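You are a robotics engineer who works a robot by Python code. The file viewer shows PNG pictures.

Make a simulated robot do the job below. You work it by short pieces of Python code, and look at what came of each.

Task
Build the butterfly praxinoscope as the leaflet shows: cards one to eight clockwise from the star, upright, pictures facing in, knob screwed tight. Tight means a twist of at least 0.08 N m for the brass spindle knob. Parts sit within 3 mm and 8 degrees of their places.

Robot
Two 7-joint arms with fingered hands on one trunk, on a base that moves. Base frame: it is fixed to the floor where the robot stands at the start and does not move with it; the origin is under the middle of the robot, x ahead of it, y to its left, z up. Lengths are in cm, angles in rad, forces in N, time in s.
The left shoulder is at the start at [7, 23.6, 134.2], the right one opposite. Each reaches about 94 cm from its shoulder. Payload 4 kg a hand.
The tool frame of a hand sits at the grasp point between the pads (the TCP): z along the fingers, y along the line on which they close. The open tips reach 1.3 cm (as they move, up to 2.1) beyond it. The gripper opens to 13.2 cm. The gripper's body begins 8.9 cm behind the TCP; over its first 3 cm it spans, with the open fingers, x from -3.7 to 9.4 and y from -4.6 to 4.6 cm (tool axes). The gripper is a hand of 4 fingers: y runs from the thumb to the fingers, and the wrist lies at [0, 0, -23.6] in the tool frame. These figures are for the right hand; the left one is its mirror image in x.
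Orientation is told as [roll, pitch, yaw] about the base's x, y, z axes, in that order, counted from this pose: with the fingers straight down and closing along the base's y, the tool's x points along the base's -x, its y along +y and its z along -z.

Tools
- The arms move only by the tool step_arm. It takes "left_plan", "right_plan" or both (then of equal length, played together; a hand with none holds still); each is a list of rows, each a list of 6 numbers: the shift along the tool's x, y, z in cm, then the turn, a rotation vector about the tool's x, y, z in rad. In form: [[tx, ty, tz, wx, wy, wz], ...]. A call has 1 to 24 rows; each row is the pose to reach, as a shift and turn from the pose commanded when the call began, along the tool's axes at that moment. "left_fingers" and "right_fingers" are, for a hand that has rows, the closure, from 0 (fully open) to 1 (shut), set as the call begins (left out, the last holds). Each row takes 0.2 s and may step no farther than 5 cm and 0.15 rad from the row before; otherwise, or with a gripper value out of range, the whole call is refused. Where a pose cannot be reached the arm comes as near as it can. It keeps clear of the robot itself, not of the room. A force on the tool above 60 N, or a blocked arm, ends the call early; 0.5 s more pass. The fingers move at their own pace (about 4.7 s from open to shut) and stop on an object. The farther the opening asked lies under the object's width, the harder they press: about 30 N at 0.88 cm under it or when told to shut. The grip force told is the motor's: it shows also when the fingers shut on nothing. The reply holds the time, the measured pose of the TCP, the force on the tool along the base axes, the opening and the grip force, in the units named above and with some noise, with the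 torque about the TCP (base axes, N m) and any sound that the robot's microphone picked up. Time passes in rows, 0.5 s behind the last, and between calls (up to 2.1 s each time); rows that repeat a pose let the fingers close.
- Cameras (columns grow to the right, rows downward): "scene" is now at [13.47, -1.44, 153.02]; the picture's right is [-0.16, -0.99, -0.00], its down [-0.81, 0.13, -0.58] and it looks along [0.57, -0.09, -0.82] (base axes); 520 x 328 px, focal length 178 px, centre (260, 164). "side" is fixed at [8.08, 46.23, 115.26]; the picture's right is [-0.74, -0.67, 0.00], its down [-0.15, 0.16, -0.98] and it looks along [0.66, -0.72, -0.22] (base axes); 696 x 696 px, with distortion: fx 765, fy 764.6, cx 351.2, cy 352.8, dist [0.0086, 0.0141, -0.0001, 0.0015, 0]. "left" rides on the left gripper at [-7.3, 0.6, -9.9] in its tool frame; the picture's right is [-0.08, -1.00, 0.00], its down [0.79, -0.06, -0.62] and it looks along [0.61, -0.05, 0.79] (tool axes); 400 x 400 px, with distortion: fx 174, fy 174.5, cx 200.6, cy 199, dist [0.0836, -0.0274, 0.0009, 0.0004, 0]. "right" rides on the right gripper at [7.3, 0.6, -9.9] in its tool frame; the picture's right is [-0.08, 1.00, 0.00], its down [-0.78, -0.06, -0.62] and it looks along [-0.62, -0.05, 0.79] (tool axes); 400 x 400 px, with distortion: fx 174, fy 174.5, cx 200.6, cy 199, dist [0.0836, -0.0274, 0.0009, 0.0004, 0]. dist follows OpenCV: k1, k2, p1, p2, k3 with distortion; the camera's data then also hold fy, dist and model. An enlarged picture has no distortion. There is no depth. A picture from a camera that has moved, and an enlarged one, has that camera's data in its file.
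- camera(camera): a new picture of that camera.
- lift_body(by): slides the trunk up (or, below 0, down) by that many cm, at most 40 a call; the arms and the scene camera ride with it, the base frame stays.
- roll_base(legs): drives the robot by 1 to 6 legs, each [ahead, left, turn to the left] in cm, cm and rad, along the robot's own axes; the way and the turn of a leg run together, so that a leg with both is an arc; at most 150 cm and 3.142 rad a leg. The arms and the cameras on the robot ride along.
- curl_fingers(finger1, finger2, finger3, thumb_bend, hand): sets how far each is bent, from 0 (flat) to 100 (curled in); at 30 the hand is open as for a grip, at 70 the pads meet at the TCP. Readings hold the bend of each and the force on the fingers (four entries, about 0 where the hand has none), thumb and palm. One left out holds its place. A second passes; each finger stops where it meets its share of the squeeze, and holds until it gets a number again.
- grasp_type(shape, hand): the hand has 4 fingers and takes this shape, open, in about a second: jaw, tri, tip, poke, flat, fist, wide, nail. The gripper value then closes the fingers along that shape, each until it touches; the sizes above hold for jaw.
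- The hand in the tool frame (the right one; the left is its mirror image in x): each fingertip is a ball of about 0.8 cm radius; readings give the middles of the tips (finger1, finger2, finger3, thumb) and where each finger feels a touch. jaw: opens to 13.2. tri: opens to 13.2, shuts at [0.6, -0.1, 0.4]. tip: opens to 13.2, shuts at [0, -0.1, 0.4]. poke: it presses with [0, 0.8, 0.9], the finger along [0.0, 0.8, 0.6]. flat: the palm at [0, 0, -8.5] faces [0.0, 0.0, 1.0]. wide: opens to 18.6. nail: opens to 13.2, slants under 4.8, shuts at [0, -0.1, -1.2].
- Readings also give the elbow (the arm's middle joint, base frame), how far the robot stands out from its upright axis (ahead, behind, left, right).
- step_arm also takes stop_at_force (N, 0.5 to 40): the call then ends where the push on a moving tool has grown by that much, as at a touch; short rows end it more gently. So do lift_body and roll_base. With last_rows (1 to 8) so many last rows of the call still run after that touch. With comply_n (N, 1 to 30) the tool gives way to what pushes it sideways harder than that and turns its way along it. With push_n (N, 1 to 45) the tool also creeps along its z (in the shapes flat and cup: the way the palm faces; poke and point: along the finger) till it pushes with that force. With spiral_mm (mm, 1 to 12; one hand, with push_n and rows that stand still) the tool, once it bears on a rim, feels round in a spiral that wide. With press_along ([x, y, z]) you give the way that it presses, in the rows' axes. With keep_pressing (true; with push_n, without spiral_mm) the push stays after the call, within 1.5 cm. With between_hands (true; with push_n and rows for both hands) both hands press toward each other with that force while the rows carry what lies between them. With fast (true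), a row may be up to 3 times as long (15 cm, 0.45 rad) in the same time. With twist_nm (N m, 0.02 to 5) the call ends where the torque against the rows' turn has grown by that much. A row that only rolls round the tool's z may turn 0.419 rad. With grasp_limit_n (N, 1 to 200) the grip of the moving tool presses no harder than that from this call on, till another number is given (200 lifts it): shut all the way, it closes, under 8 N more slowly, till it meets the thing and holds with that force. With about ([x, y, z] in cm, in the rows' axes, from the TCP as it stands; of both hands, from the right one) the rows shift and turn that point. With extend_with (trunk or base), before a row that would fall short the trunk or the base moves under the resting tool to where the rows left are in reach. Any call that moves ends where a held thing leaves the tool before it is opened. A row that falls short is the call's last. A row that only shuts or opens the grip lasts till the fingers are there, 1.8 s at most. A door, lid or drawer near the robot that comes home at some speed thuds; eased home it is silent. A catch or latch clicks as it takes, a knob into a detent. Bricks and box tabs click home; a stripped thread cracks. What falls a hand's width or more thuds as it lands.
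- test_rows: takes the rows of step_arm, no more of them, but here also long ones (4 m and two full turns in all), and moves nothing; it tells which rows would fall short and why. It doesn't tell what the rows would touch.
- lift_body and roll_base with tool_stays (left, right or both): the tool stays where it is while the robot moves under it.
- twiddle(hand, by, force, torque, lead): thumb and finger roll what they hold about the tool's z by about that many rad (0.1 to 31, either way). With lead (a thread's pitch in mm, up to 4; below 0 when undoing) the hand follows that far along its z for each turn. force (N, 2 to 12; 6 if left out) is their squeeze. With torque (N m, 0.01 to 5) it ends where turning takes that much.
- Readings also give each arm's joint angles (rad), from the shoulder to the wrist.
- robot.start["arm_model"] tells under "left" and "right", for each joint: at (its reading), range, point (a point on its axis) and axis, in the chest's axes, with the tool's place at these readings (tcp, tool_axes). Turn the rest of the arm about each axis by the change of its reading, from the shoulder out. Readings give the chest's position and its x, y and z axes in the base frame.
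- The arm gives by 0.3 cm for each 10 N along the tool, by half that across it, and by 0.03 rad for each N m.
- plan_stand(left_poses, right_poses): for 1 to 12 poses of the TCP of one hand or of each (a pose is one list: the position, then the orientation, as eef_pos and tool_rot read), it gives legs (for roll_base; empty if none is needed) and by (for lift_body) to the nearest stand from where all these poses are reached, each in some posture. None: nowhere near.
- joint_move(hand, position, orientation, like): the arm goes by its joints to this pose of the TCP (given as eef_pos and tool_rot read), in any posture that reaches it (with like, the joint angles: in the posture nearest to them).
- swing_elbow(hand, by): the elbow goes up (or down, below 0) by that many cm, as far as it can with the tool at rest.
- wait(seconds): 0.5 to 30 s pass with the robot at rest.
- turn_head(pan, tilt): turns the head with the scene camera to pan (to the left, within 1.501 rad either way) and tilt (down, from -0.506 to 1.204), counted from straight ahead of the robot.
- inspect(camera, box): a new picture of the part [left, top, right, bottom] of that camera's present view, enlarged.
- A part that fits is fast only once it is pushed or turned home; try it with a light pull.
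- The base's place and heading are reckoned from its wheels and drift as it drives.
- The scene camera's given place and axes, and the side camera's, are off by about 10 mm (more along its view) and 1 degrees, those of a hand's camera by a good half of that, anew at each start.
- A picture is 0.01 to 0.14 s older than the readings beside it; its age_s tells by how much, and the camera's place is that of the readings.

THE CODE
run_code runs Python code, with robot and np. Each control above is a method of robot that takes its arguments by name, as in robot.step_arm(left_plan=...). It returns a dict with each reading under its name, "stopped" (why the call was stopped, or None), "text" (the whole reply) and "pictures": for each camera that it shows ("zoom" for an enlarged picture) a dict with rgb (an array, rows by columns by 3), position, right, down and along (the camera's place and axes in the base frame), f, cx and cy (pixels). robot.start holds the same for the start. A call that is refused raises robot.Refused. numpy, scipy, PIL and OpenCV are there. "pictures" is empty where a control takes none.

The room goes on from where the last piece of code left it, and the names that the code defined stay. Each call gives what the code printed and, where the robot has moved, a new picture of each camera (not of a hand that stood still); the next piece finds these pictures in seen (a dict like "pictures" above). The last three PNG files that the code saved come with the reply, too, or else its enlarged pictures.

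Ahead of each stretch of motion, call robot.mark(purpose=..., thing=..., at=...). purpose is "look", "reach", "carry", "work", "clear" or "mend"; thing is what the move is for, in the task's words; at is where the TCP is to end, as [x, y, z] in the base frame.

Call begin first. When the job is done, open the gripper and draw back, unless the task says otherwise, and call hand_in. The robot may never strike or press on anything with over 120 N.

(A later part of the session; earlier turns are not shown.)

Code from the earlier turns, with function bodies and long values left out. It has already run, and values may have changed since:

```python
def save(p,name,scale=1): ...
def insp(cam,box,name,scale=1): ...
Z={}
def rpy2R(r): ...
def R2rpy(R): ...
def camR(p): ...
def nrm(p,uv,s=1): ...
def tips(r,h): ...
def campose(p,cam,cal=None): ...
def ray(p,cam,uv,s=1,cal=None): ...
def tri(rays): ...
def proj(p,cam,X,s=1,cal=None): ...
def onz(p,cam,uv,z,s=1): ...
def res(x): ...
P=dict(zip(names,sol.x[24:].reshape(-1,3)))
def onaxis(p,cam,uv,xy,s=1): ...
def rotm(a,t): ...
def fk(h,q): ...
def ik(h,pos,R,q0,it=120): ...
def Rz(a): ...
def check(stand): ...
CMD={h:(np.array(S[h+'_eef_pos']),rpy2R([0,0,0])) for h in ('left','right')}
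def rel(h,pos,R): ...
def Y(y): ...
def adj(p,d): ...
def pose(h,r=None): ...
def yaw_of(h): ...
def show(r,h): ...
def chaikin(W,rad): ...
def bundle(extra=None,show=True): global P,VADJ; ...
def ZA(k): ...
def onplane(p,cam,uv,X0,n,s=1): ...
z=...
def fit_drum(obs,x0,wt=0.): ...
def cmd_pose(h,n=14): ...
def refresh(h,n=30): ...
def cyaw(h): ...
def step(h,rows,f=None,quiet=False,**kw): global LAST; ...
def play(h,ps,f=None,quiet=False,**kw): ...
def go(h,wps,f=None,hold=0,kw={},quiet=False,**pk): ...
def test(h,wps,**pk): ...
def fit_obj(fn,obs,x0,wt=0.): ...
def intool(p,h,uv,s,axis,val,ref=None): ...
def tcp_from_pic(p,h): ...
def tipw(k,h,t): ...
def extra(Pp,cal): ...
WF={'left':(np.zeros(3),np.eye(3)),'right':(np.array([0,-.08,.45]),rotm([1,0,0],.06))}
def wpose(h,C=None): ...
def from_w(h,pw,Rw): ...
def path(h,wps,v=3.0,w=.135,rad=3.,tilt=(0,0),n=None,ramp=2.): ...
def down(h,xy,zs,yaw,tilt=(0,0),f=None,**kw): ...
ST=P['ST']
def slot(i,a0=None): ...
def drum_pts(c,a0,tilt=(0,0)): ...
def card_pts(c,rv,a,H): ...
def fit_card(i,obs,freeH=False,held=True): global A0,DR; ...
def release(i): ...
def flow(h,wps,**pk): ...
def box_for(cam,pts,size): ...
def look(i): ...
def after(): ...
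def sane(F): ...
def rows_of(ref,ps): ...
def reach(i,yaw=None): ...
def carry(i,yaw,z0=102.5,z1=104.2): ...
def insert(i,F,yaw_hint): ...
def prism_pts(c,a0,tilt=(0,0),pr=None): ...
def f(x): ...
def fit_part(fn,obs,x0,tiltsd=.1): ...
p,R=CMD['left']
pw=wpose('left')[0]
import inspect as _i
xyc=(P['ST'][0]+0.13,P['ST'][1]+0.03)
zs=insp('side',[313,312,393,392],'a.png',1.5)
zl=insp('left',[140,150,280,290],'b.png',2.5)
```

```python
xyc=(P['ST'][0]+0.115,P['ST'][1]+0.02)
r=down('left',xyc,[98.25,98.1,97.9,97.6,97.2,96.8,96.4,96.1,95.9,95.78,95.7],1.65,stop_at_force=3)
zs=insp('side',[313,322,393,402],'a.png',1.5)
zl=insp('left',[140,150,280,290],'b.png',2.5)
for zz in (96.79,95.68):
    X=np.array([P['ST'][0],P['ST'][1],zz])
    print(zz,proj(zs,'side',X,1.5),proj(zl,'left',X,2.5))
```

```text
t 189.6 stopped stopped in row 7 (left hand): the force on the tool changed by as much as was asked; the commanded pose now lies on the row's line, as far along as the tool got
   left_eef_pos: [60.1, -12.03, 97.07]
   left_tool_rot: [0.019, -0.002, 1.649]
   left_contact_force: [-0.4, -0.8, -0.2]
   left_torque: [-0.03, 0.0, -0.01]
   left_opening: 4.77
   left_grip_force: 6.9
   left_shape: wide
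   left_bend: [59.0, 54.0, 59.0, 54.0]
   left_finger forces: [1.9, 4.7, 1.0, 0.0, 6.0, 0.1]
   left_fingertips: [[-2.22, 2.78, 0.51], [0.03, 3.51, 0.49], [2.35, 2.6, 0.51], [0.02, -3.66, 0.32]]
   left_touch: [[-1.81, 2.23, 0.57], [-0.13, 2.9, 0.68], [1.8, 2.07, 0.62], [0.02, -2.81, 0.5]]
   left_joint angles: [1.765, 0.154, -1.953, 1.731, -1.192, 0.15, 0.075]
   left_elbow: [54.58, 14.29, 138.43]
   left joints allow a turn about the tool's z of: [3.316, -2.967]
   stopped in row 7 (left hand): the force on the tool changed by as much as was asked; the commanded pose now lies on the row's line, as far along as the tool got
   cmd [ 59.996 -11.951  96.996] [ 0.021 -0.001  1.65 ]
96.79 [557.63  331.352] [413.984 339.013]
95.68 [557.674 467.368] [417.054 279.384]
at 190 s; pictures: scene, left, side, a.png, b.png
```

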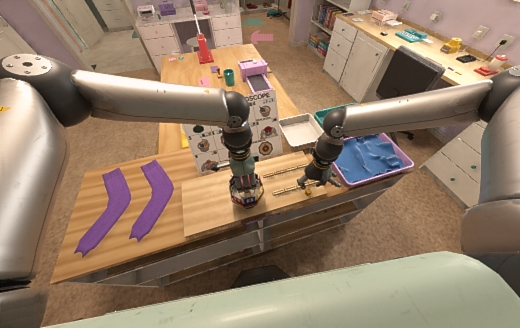

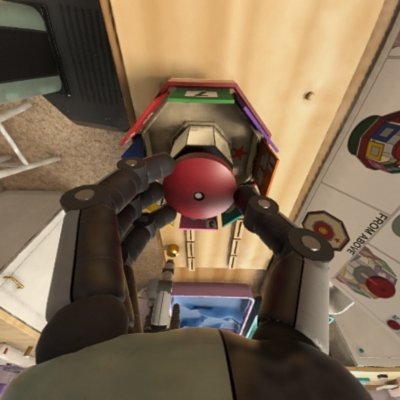

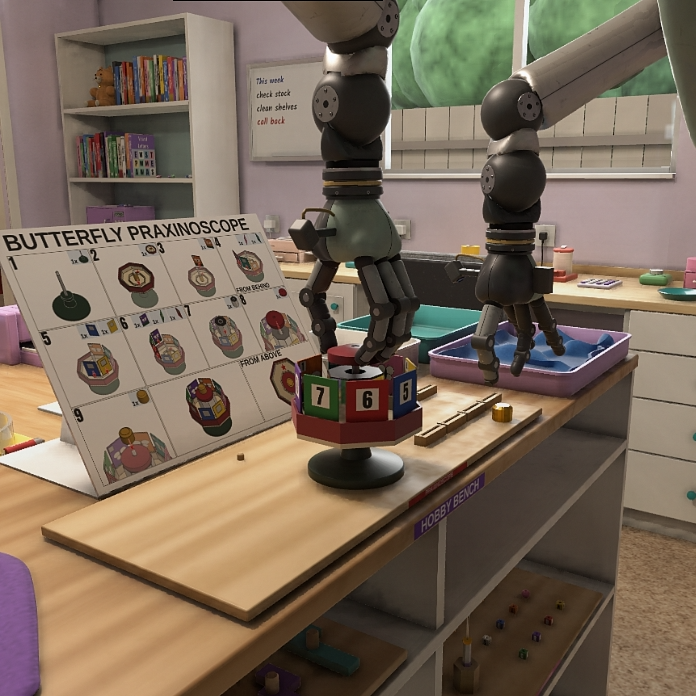

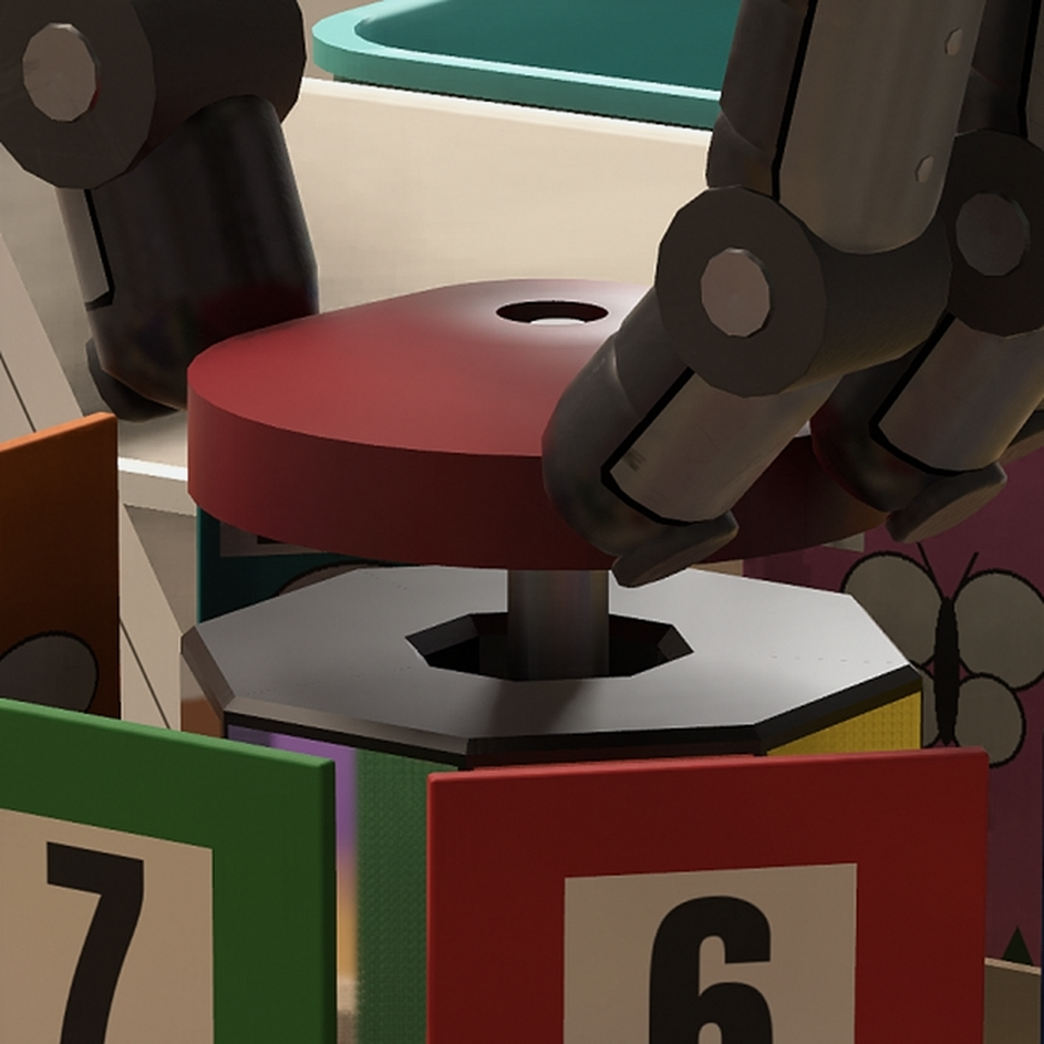

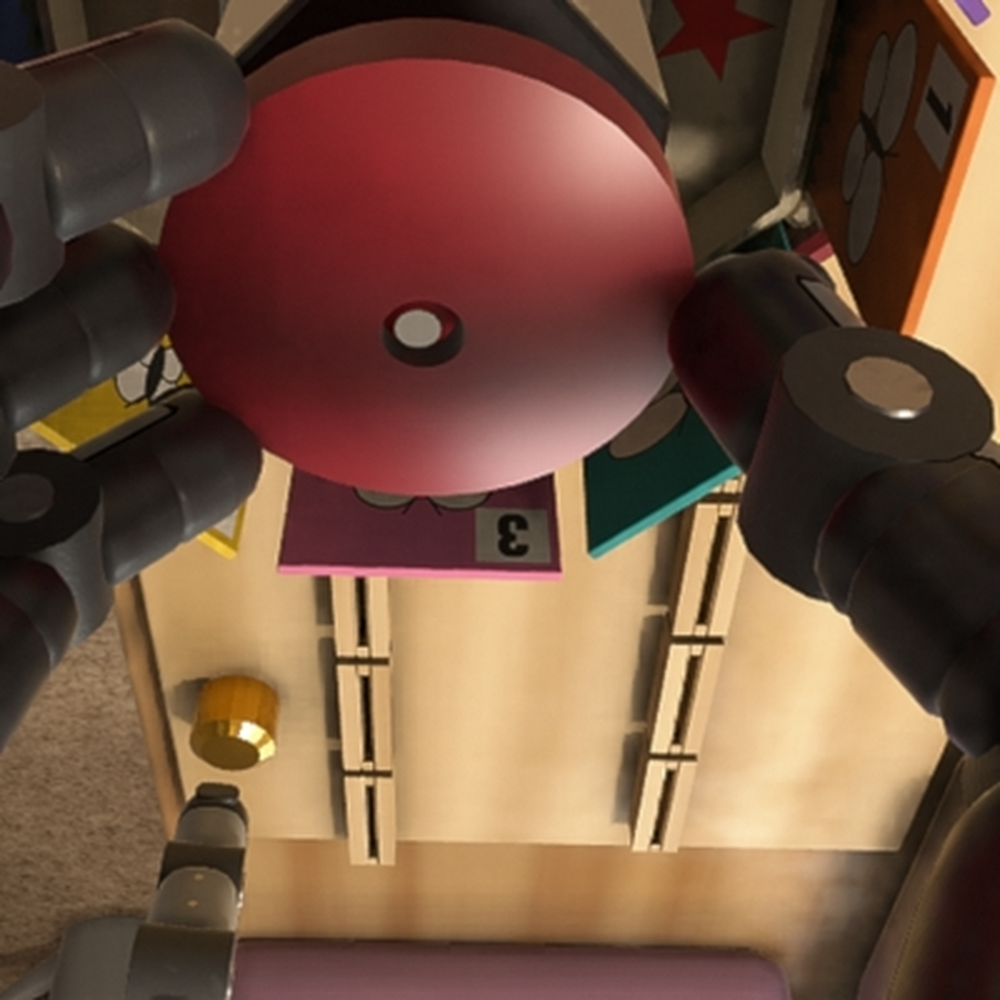

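```python
xyc=(P['ST'][0]+0.04,P['ST'][1]+0.03)
r=down('left',xyc,[96.8,96.5,96.2,95.95,95.8,95.7],1.65,stop_at_force=4.5)
zs=insp('side',[313,322,393,402],'a.png',1.5)
zl=insp('left',[140,150,280,290],'b.png',2.5)
for zz in (96.79,95.68):
    X=np.array([P['ST'][0],P['ST'][1],zz])
    print(zz,proj(zs,'side',X,1.5),proj(zl,'left',X,2.5))
```

```text
t 191.0 stopped None
   left_eef_pos: [59.95, -11.95, 95.85]
   left_tool_rot: [0.019, -0.002, 1.649]
   left_contact_force: [-0.4, 0.2, 0.1]
   left_torque: [-0.01, 0.01, 0.0]
   left_opening: 4.77
   left_grip_force: 6.6
   left_shape: wide
   left_bend: [59.0, 54.0, 59.0, 54.0]
   left_finger forces: [1.7, 4.6, 1.1, 0.0, 6.4, 0.1]
   left_fingertips: [[-2.22, 2.78, 0.51], [0.03, 3.51, 0.49], [2.35, 2.6, 0.51], [0.02, -3.66, 0.32]]
   left_touch: [[-1.79, 2.2, 0.59], [-0.04, 2.93, 0.58], [1.83, 2.09, 0.63], [0.04, -2.91, 0.53]]
   left_joint angles: [1.742, 0.148, -1.965, 1.723, -1.18, 0.129, 0.07]
   left_elbow: [54.53, 14.28, 137.43]
   left joints allow a turn about the tool's z of: [3.316, -2.967]
   cmd [ 59.945 -11.987  95.701] [0.02 0.   1.65]
96.79 [557.63  331.352] [425.117 398.816]
95.68 [557.674 467.368] [427.802 331.278]
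at 191 s; pictures: scene, left, side, a.png, b.png
```

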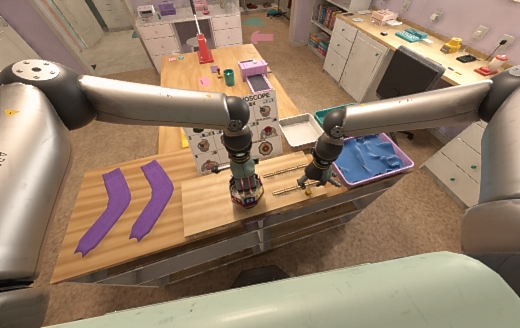

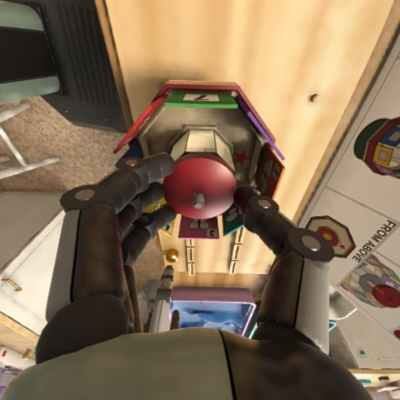

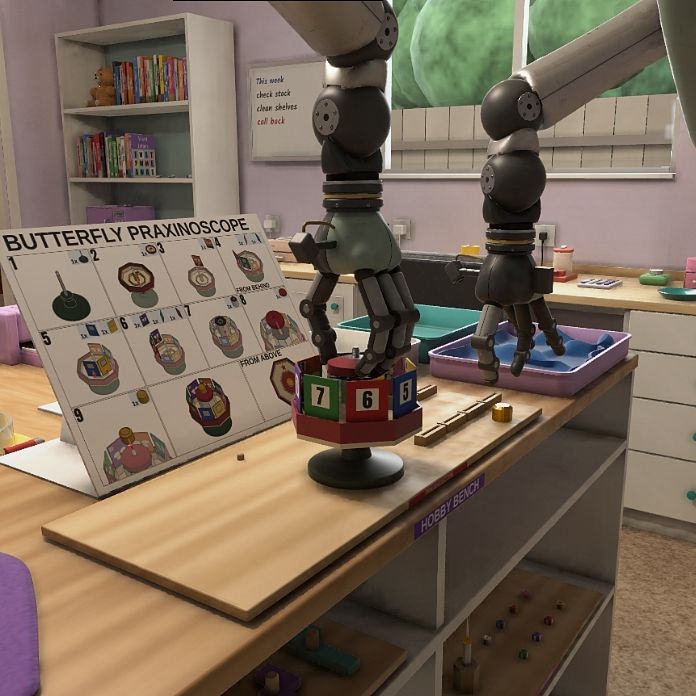

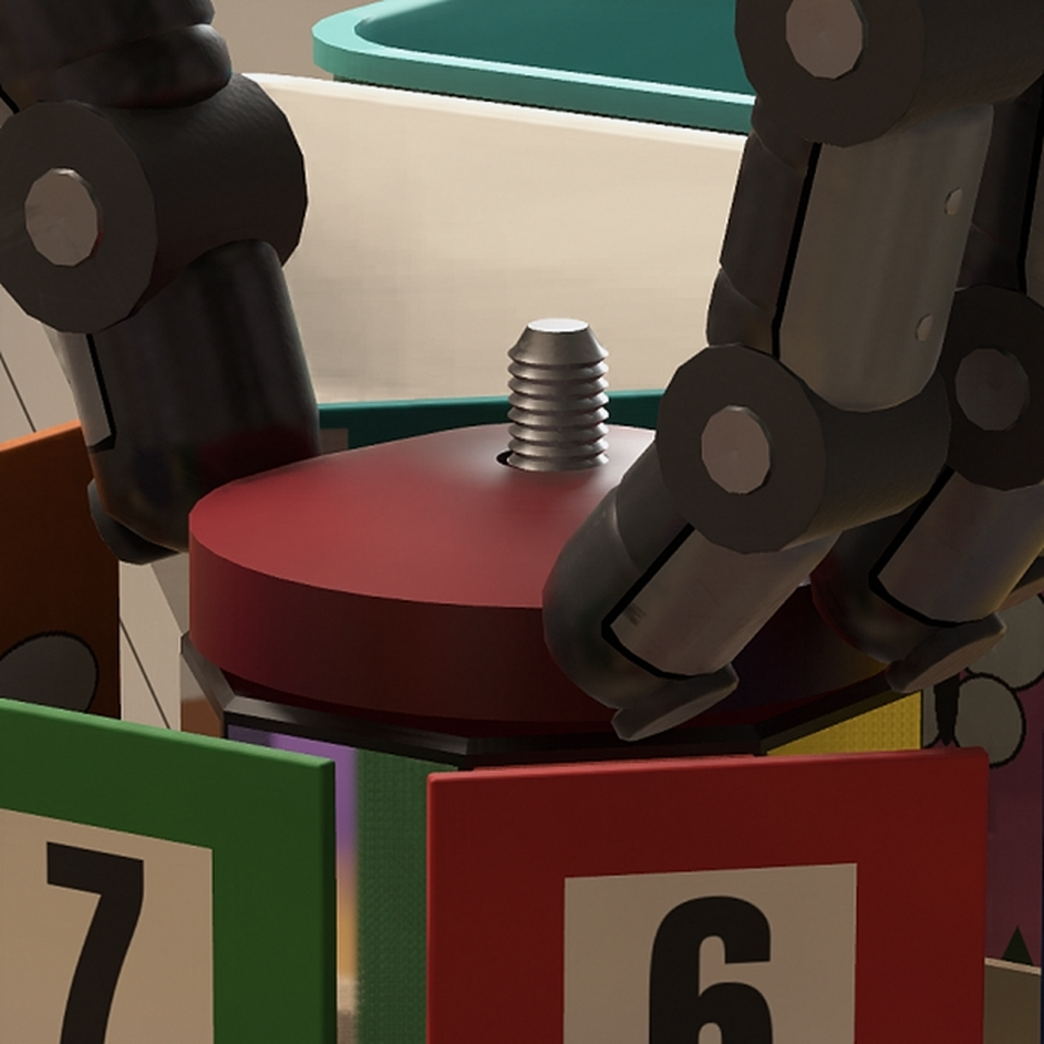

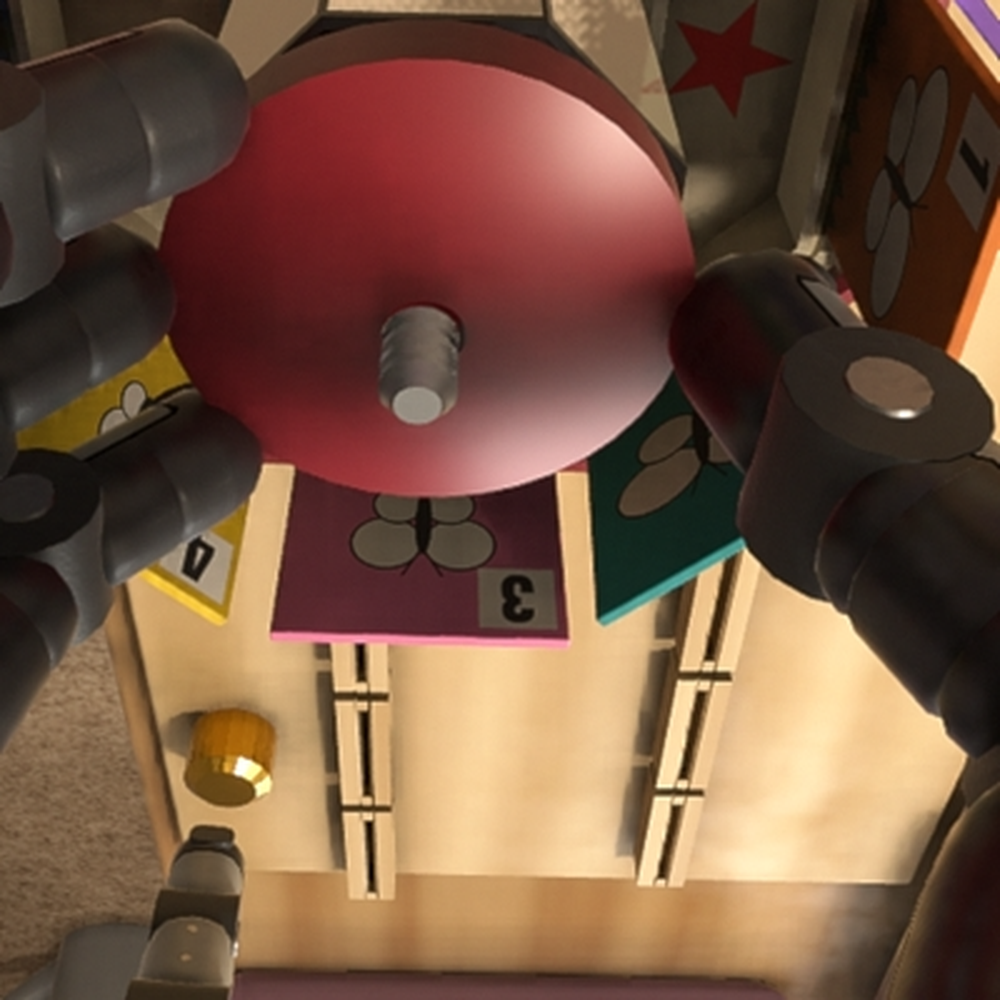

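```python
xyc=(P['ST'][0]+0.02,P['ST'][1]+0.02)
r=down('left',xyc,[95.63],1.65,quiet=True)
print(r['left_contact_force'],r['stopped'])
robot.mark(purpose='clear',thing='red cap',at=[57,16,104])
r=down('left',xyc,[95.63,95.63,95.63],1.65,f=0.665)
```

```text
[-1.0, 0.3, 0.5] None
t 193.3 stopped None
   left_eef_pos: [60.03, -12.04, 95.66]
   left_tool_rot: [0.019, -0.002, 1.651]
   left_contact_force: [0.5, -0.6, 0.3]
   left_mean force: [-0.09, -0.15, 0.07]
   left_torque: [0.01, -0.02, 0.0]
   left_opening: 6.27
   left_grip_force: 0.1
   left_shape: wide
   left_bend: [52.0, 51.0, 51.0, 51.0]
   left_finger forces: [0.0, 0.0, 0.0, 0.0, 0.0, 0.0]
   left_fingertips: [[-2.3, 3.78, 0.55], [-0.03, 4.03, 0.37], [2.2, 3.9, 0.58], [0.05, -4.06, 0.43]]
   left_joint angles: [1.74, 0.147, -1.967, 1.721, -1.18, 0.127, 0.07]
   left_elbow: [54.39, 14.02, 137.44]
   left joints allow a turn about the tool's z of: [3.316, -2.967]
   cmd [ 59.925 -11.997  95.631] [0.02 0.   1.65]
at 193 s; pictures: scene, left, side
```

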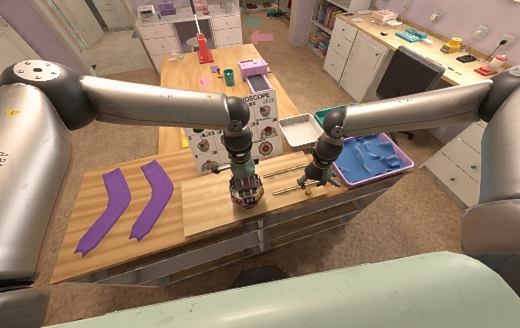

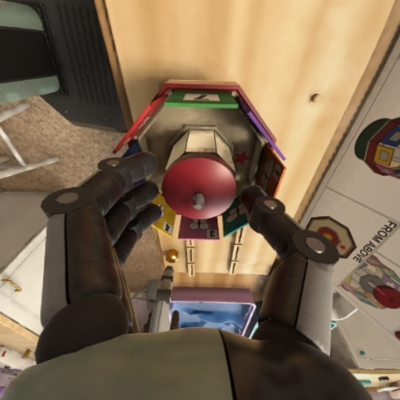

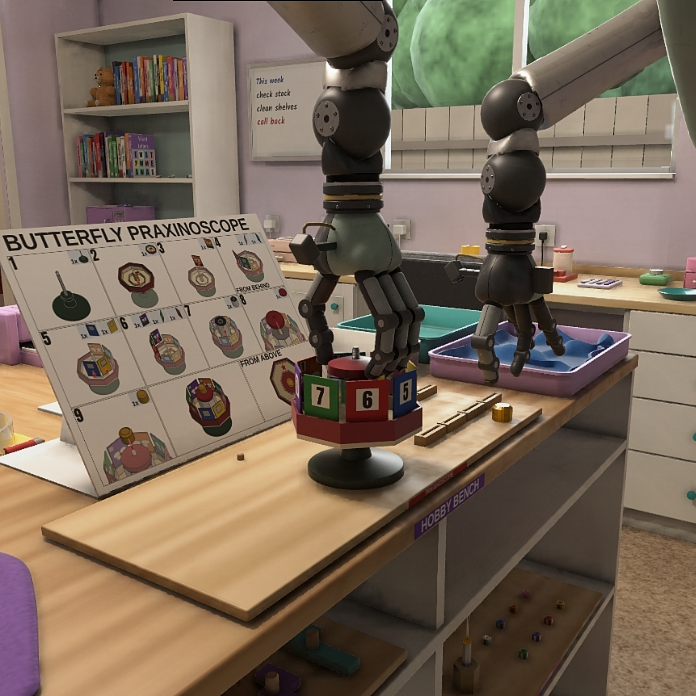

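```python
zq=insp('side',[70,340,300,500],'c.png',1.5)
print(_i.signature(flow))
x,y=xyc
r=flow('left',[[x,y,98.5,1.65],[x,y+0.5,101.5,1.65],[59,-3,104,1.65],[57,18,104,1.65]])
zs=insp('side',[283,315,429,461],'a.png',1.5)
zr=insp('right',[110,90,310,290],'b.png',2.5)
print(proj(zr,'right',P['KT'],2.5))
```

```text
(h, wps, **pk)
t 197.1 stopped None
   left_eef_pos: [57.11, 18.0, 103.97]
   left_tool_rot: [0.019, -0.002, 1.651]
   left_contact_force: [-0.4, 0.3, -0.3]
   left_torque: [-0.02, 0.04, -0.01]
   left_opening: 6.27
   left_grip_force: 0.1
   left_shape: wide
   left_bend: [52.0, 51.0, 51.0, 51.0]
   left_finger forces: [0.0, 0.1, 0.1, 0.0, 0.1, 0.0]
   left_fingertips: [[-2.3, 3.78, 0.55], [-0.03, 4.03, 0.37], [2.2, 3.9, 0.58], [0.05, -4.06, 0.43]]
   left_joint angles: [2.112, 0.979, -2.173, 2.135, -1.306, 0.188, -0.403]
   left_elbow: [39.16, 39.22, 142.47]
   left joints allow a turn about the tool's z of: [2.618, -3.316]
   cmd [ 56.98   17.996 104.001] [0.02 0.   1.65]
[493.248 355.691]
at 197 s; pictures: scene, left, side, c.png, a.png, b.png
```

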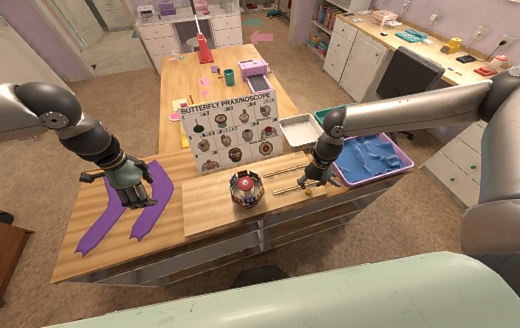

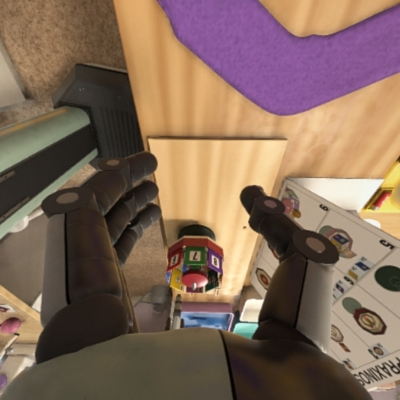

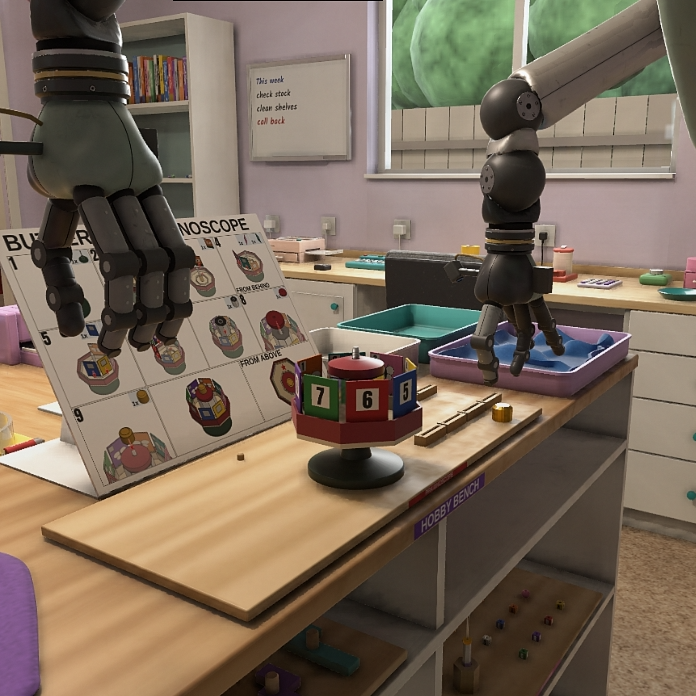

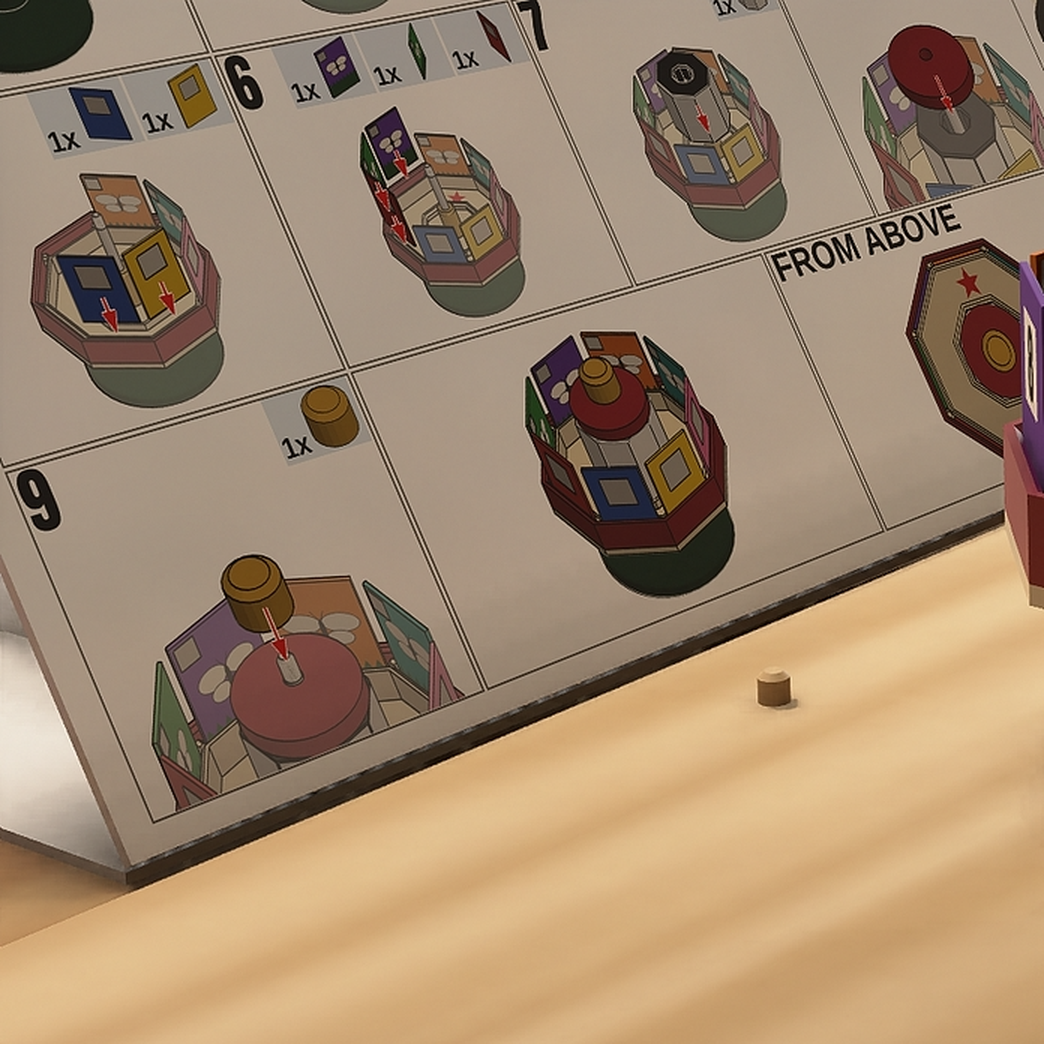

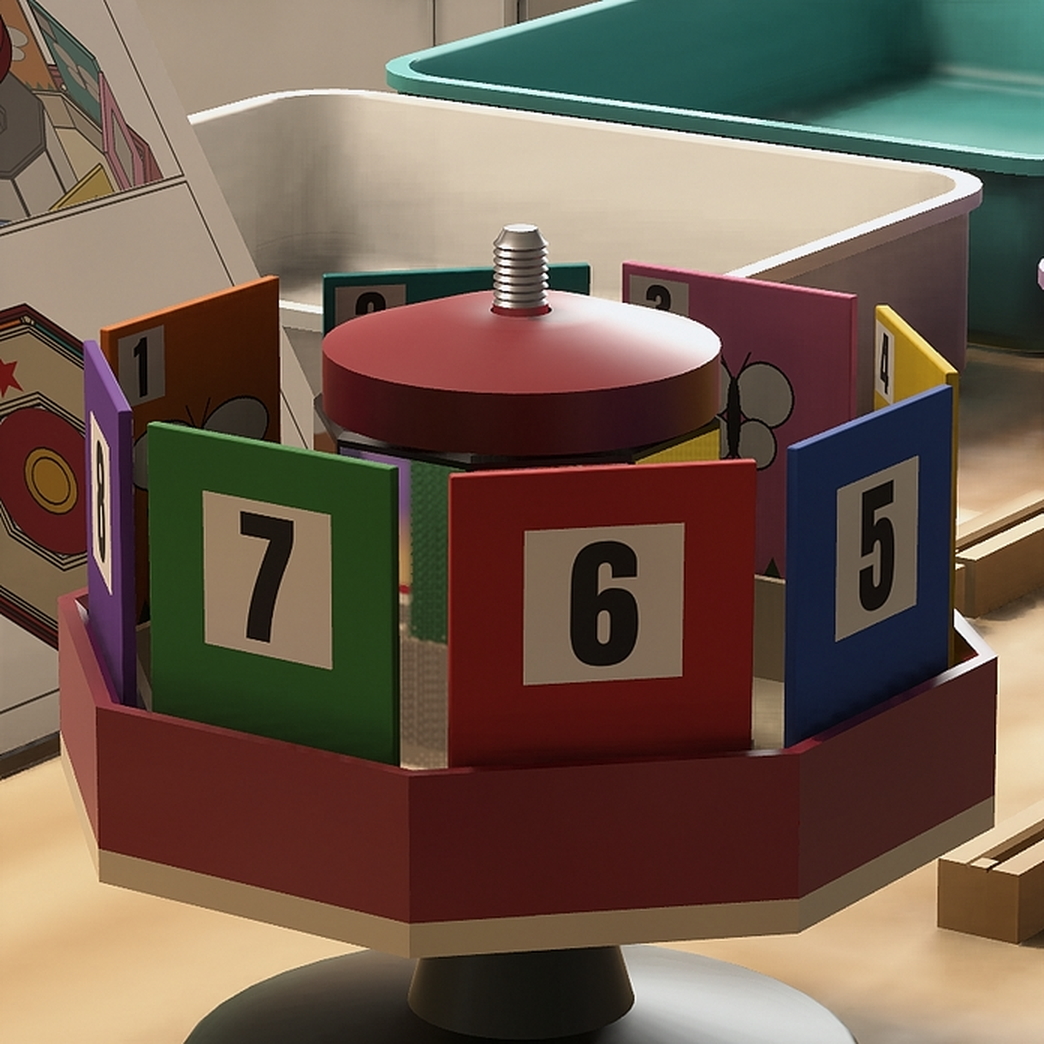

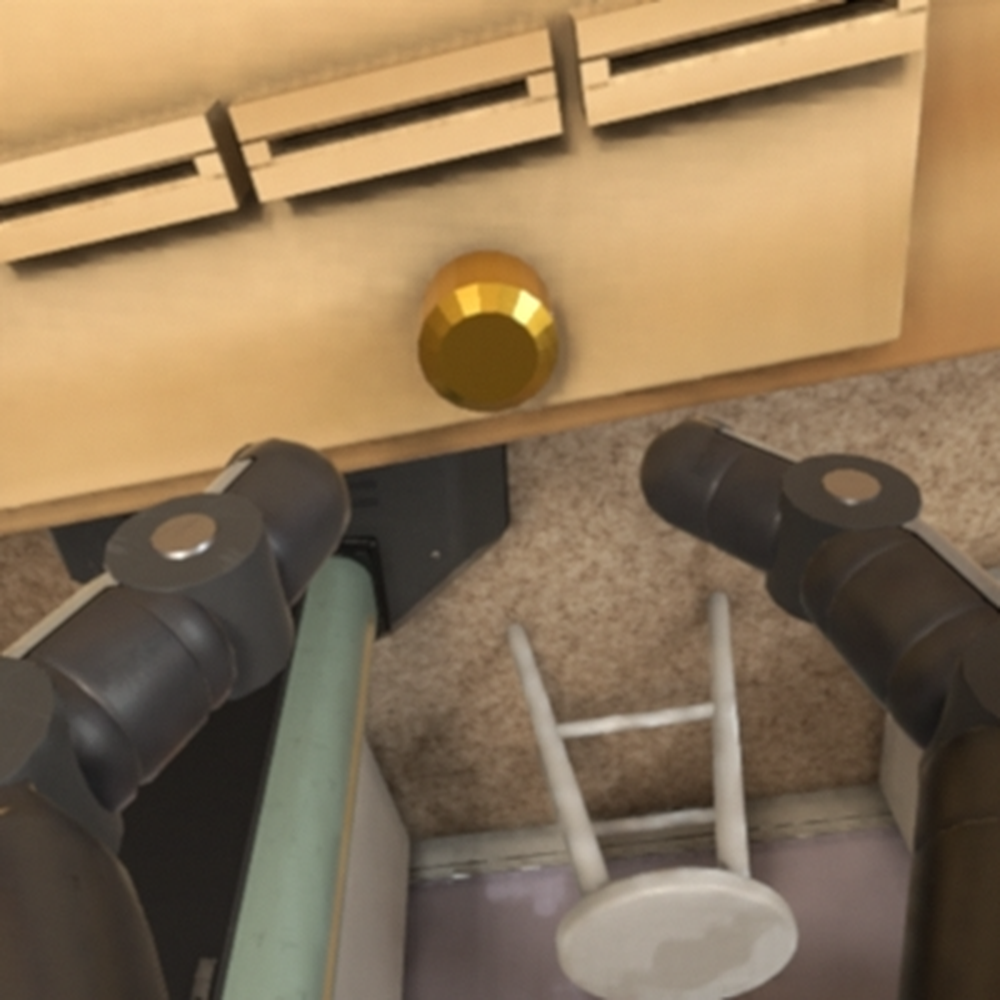

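```python
kx,ky=57.36,-37.47
robot.mark(purpose='reach',thing='brass spindle knob',at=[kx,ky-0.08,84.85])
r=down('right',(kx,ky),[88.6,87.2,86.0,85.1,84.6,84.43],3.15)
zr=insp('right',[150,150,250,250],'b.png',2.5)
zs=insp('side',[466,370,546,450],'a.png',1.5)
print(proj(zr,'right',P['KT'],2.5),proj(zs,'side',P['KT'],1.5))
```

```text
t 199.3 stopped None
   right_eef_pos: [57.42, -37.49, 84.8]
   right_tool_rot: [0.001, 0.0, -3.138]
   right_contact_force: [-0.3, 0.0, 0.3]
   right_torque: [0.0, 0.0, -0.03]
   right_opening: 4.05
   right_grip_force: 0.0
   right_shape: tip
   right_bend: [0.0, 57.0, 1.0, 58.0]
   right_finger forces: [0.0, 0.0, 0.0, 0.0, 0.0, 0.0]
   right_fingertips: [[2.28, 10.27, -1.33], [-0.03, 2.82, 0.47], [-2.34, 10.15, -1.07], [-0.01, -2.99, 0.43]]
   right_joint angles: [1.562, 0.819, -2.129, 1.908, -1.031, -0.187, -2.107]
   right_elbow: [45.75, -58.88, 131.15]
   right joints allow a turn about the tool's z of: [5.236, -1.047]
   cmd [ 57.361 -37.55   84.85 ] [ 0.     0.    -3.133]
[588.227 444.939] [478.635 453.724]
at 199 s; pictures: scene, right, side, b.png, a.png
```

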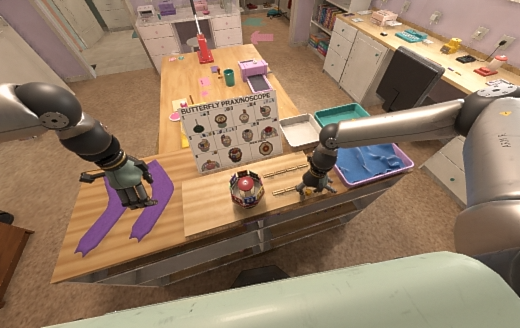

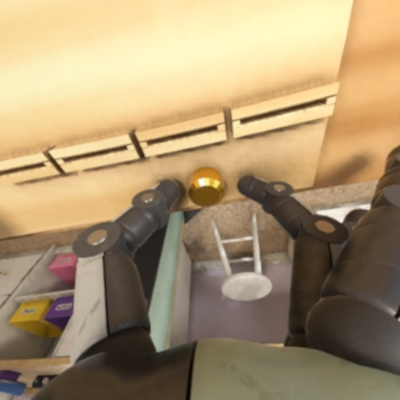

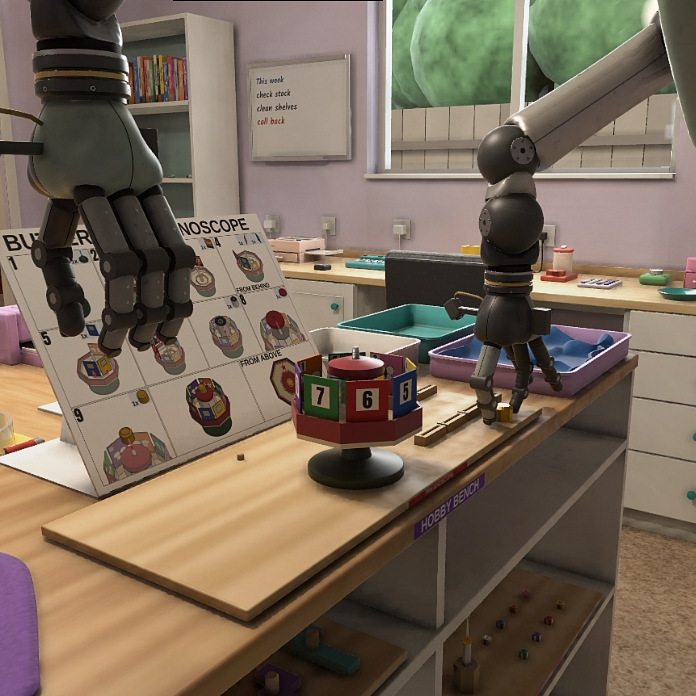

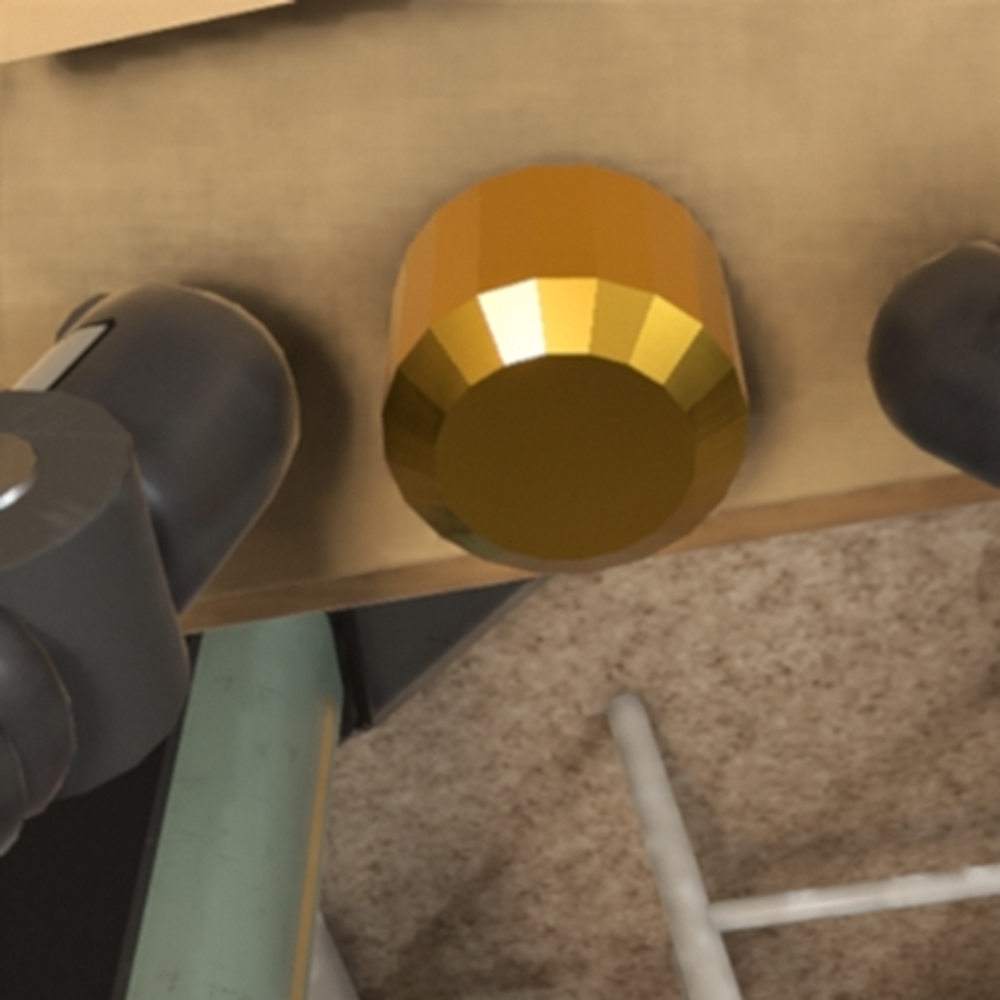

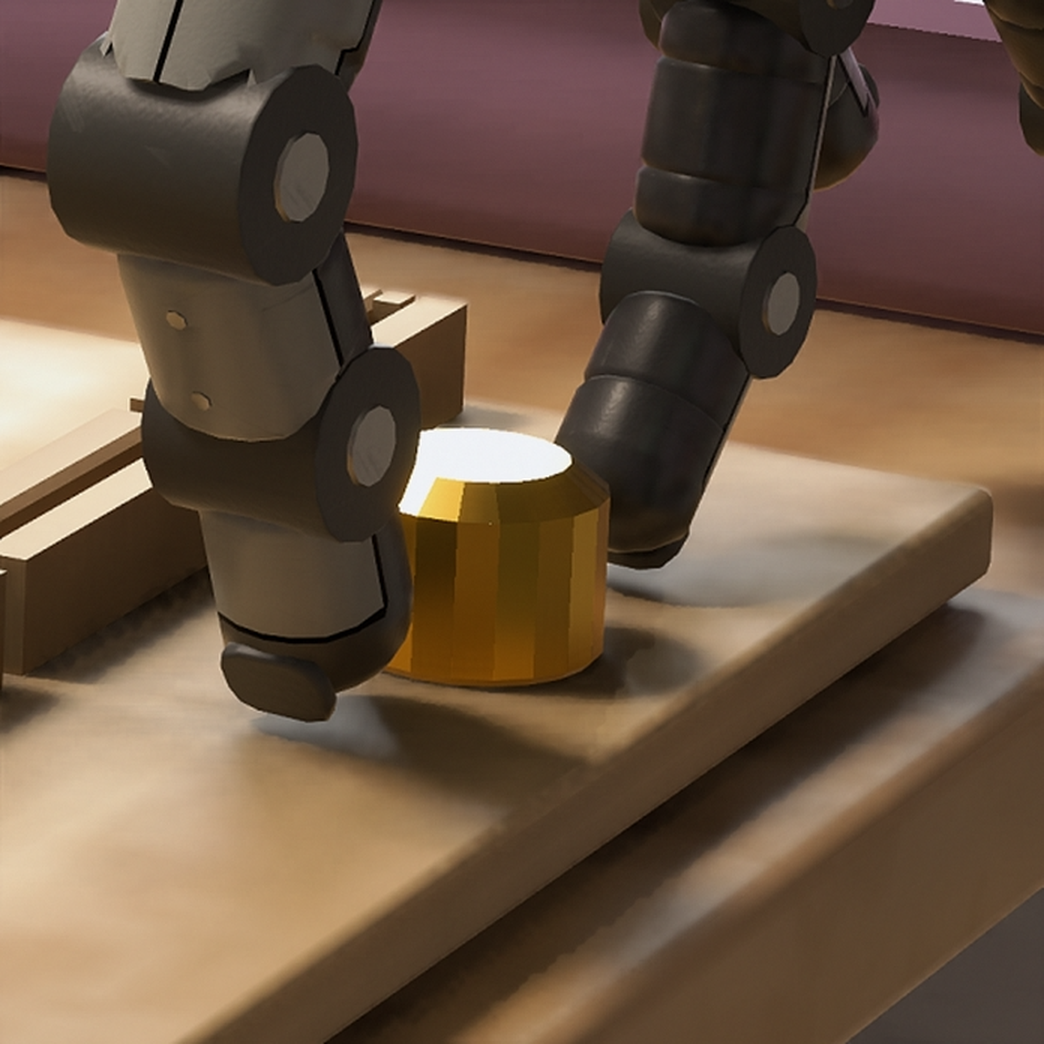

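```python
X=tri([(zr,'right',(565,456),2.5),(zs,'side',(480,456),1.5)]) if False else None
print(tcp_from_pic(zr,'right'))
p,R=tcp_from_pic(zr,'right')
for q in ([0,-.08,.42],[0,2.82,.47],[0,-2.99,.43],[0,2.02,.47],[0,-2.09,.43],[0,-.08,-.41],[0,-.08,0.05],[0,-.08,1.65]):
    print(q,proj(zr,'right',p+R@np.array(q),2.5))
```

```text
(array([ 57.343, -37.488,  84.903]), array([[ 1.   ,  0.003, -0.001],
       [ 0.003, -1.   , -0.001],
       [-0.001,  0.001, -1.   ]]))
[0, -0.08, 0.42] [571.278 383.201]
[0, 2.82, 0.47] [969.548 353.585]
[0, -2.99, 0.43] [180.603 407.613]
[0, 2.02, 0.47] [858.613 360.75 ]
[0, -2.09, 0.43] [300.359 399.891]
[0, -0.08, -0.41] [573.941 451.316]
[0, -0.08, 0.05] [572.431 412.694]
[0, -0.08, 1.65] [567.793 294.063]
at 199 s; pictures: none, as the robot has not moved
```

```python
r=down('right',(kx,ky+0.03),[84.43,84.43,84.43,84.43],3.15,f=0.9,grasp_limit_n=8)
zr=insp('right',[150,150,250,250],'b.png',2.5)
zs=insp('side',[466,370,546,450],'a.png',1.5)
```

```text
t 201.2 stopped None
   right_eef_pos: [57.42, -37.48, 84.78]
   right_tool_rot: [0.001, 0.0, -3.138]
   right_contact_force: [0.3, 0.7, 0.0]
   right_mean force: [-0.24, -0.13, -0.09]
   right_torque: [-0.02, -0.07, -0.02]
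   right_opening: 2.05
   right_grip_force: 8.0
   right_shape: tip
   right_bend: [22.0, 64.0, 18.0, 64.0]
   right_finger forces: [0.1, 7.3, 0.0, 0.0, 7.3, 0.0]
   right_fingertips: [[2.3, 8.18, 0.31], [-0.02, 1.79, 0.49], [-2.28, 8.64, 0.0], [-0.02, -1.95, 0.42]]
   right_touch: [-, [-0.05, 1.23, 0.34], -, [0.13, -1.3, 0.29]]
   right_joint angles: [1.56, 0.819, -2.129, 1.908, -1.031, -0.187, -2.105]
   right_elbow: [45.77, -58.86, 131.24]
   right joints allow a turn about the tool's z of: [5.236, -1.047]
   cmd [ 57.361 -37.52   84.85 ] [ 0.     0.    -3.133]
at 201 s; pictures: scene, right, side, b.png, a.png
```

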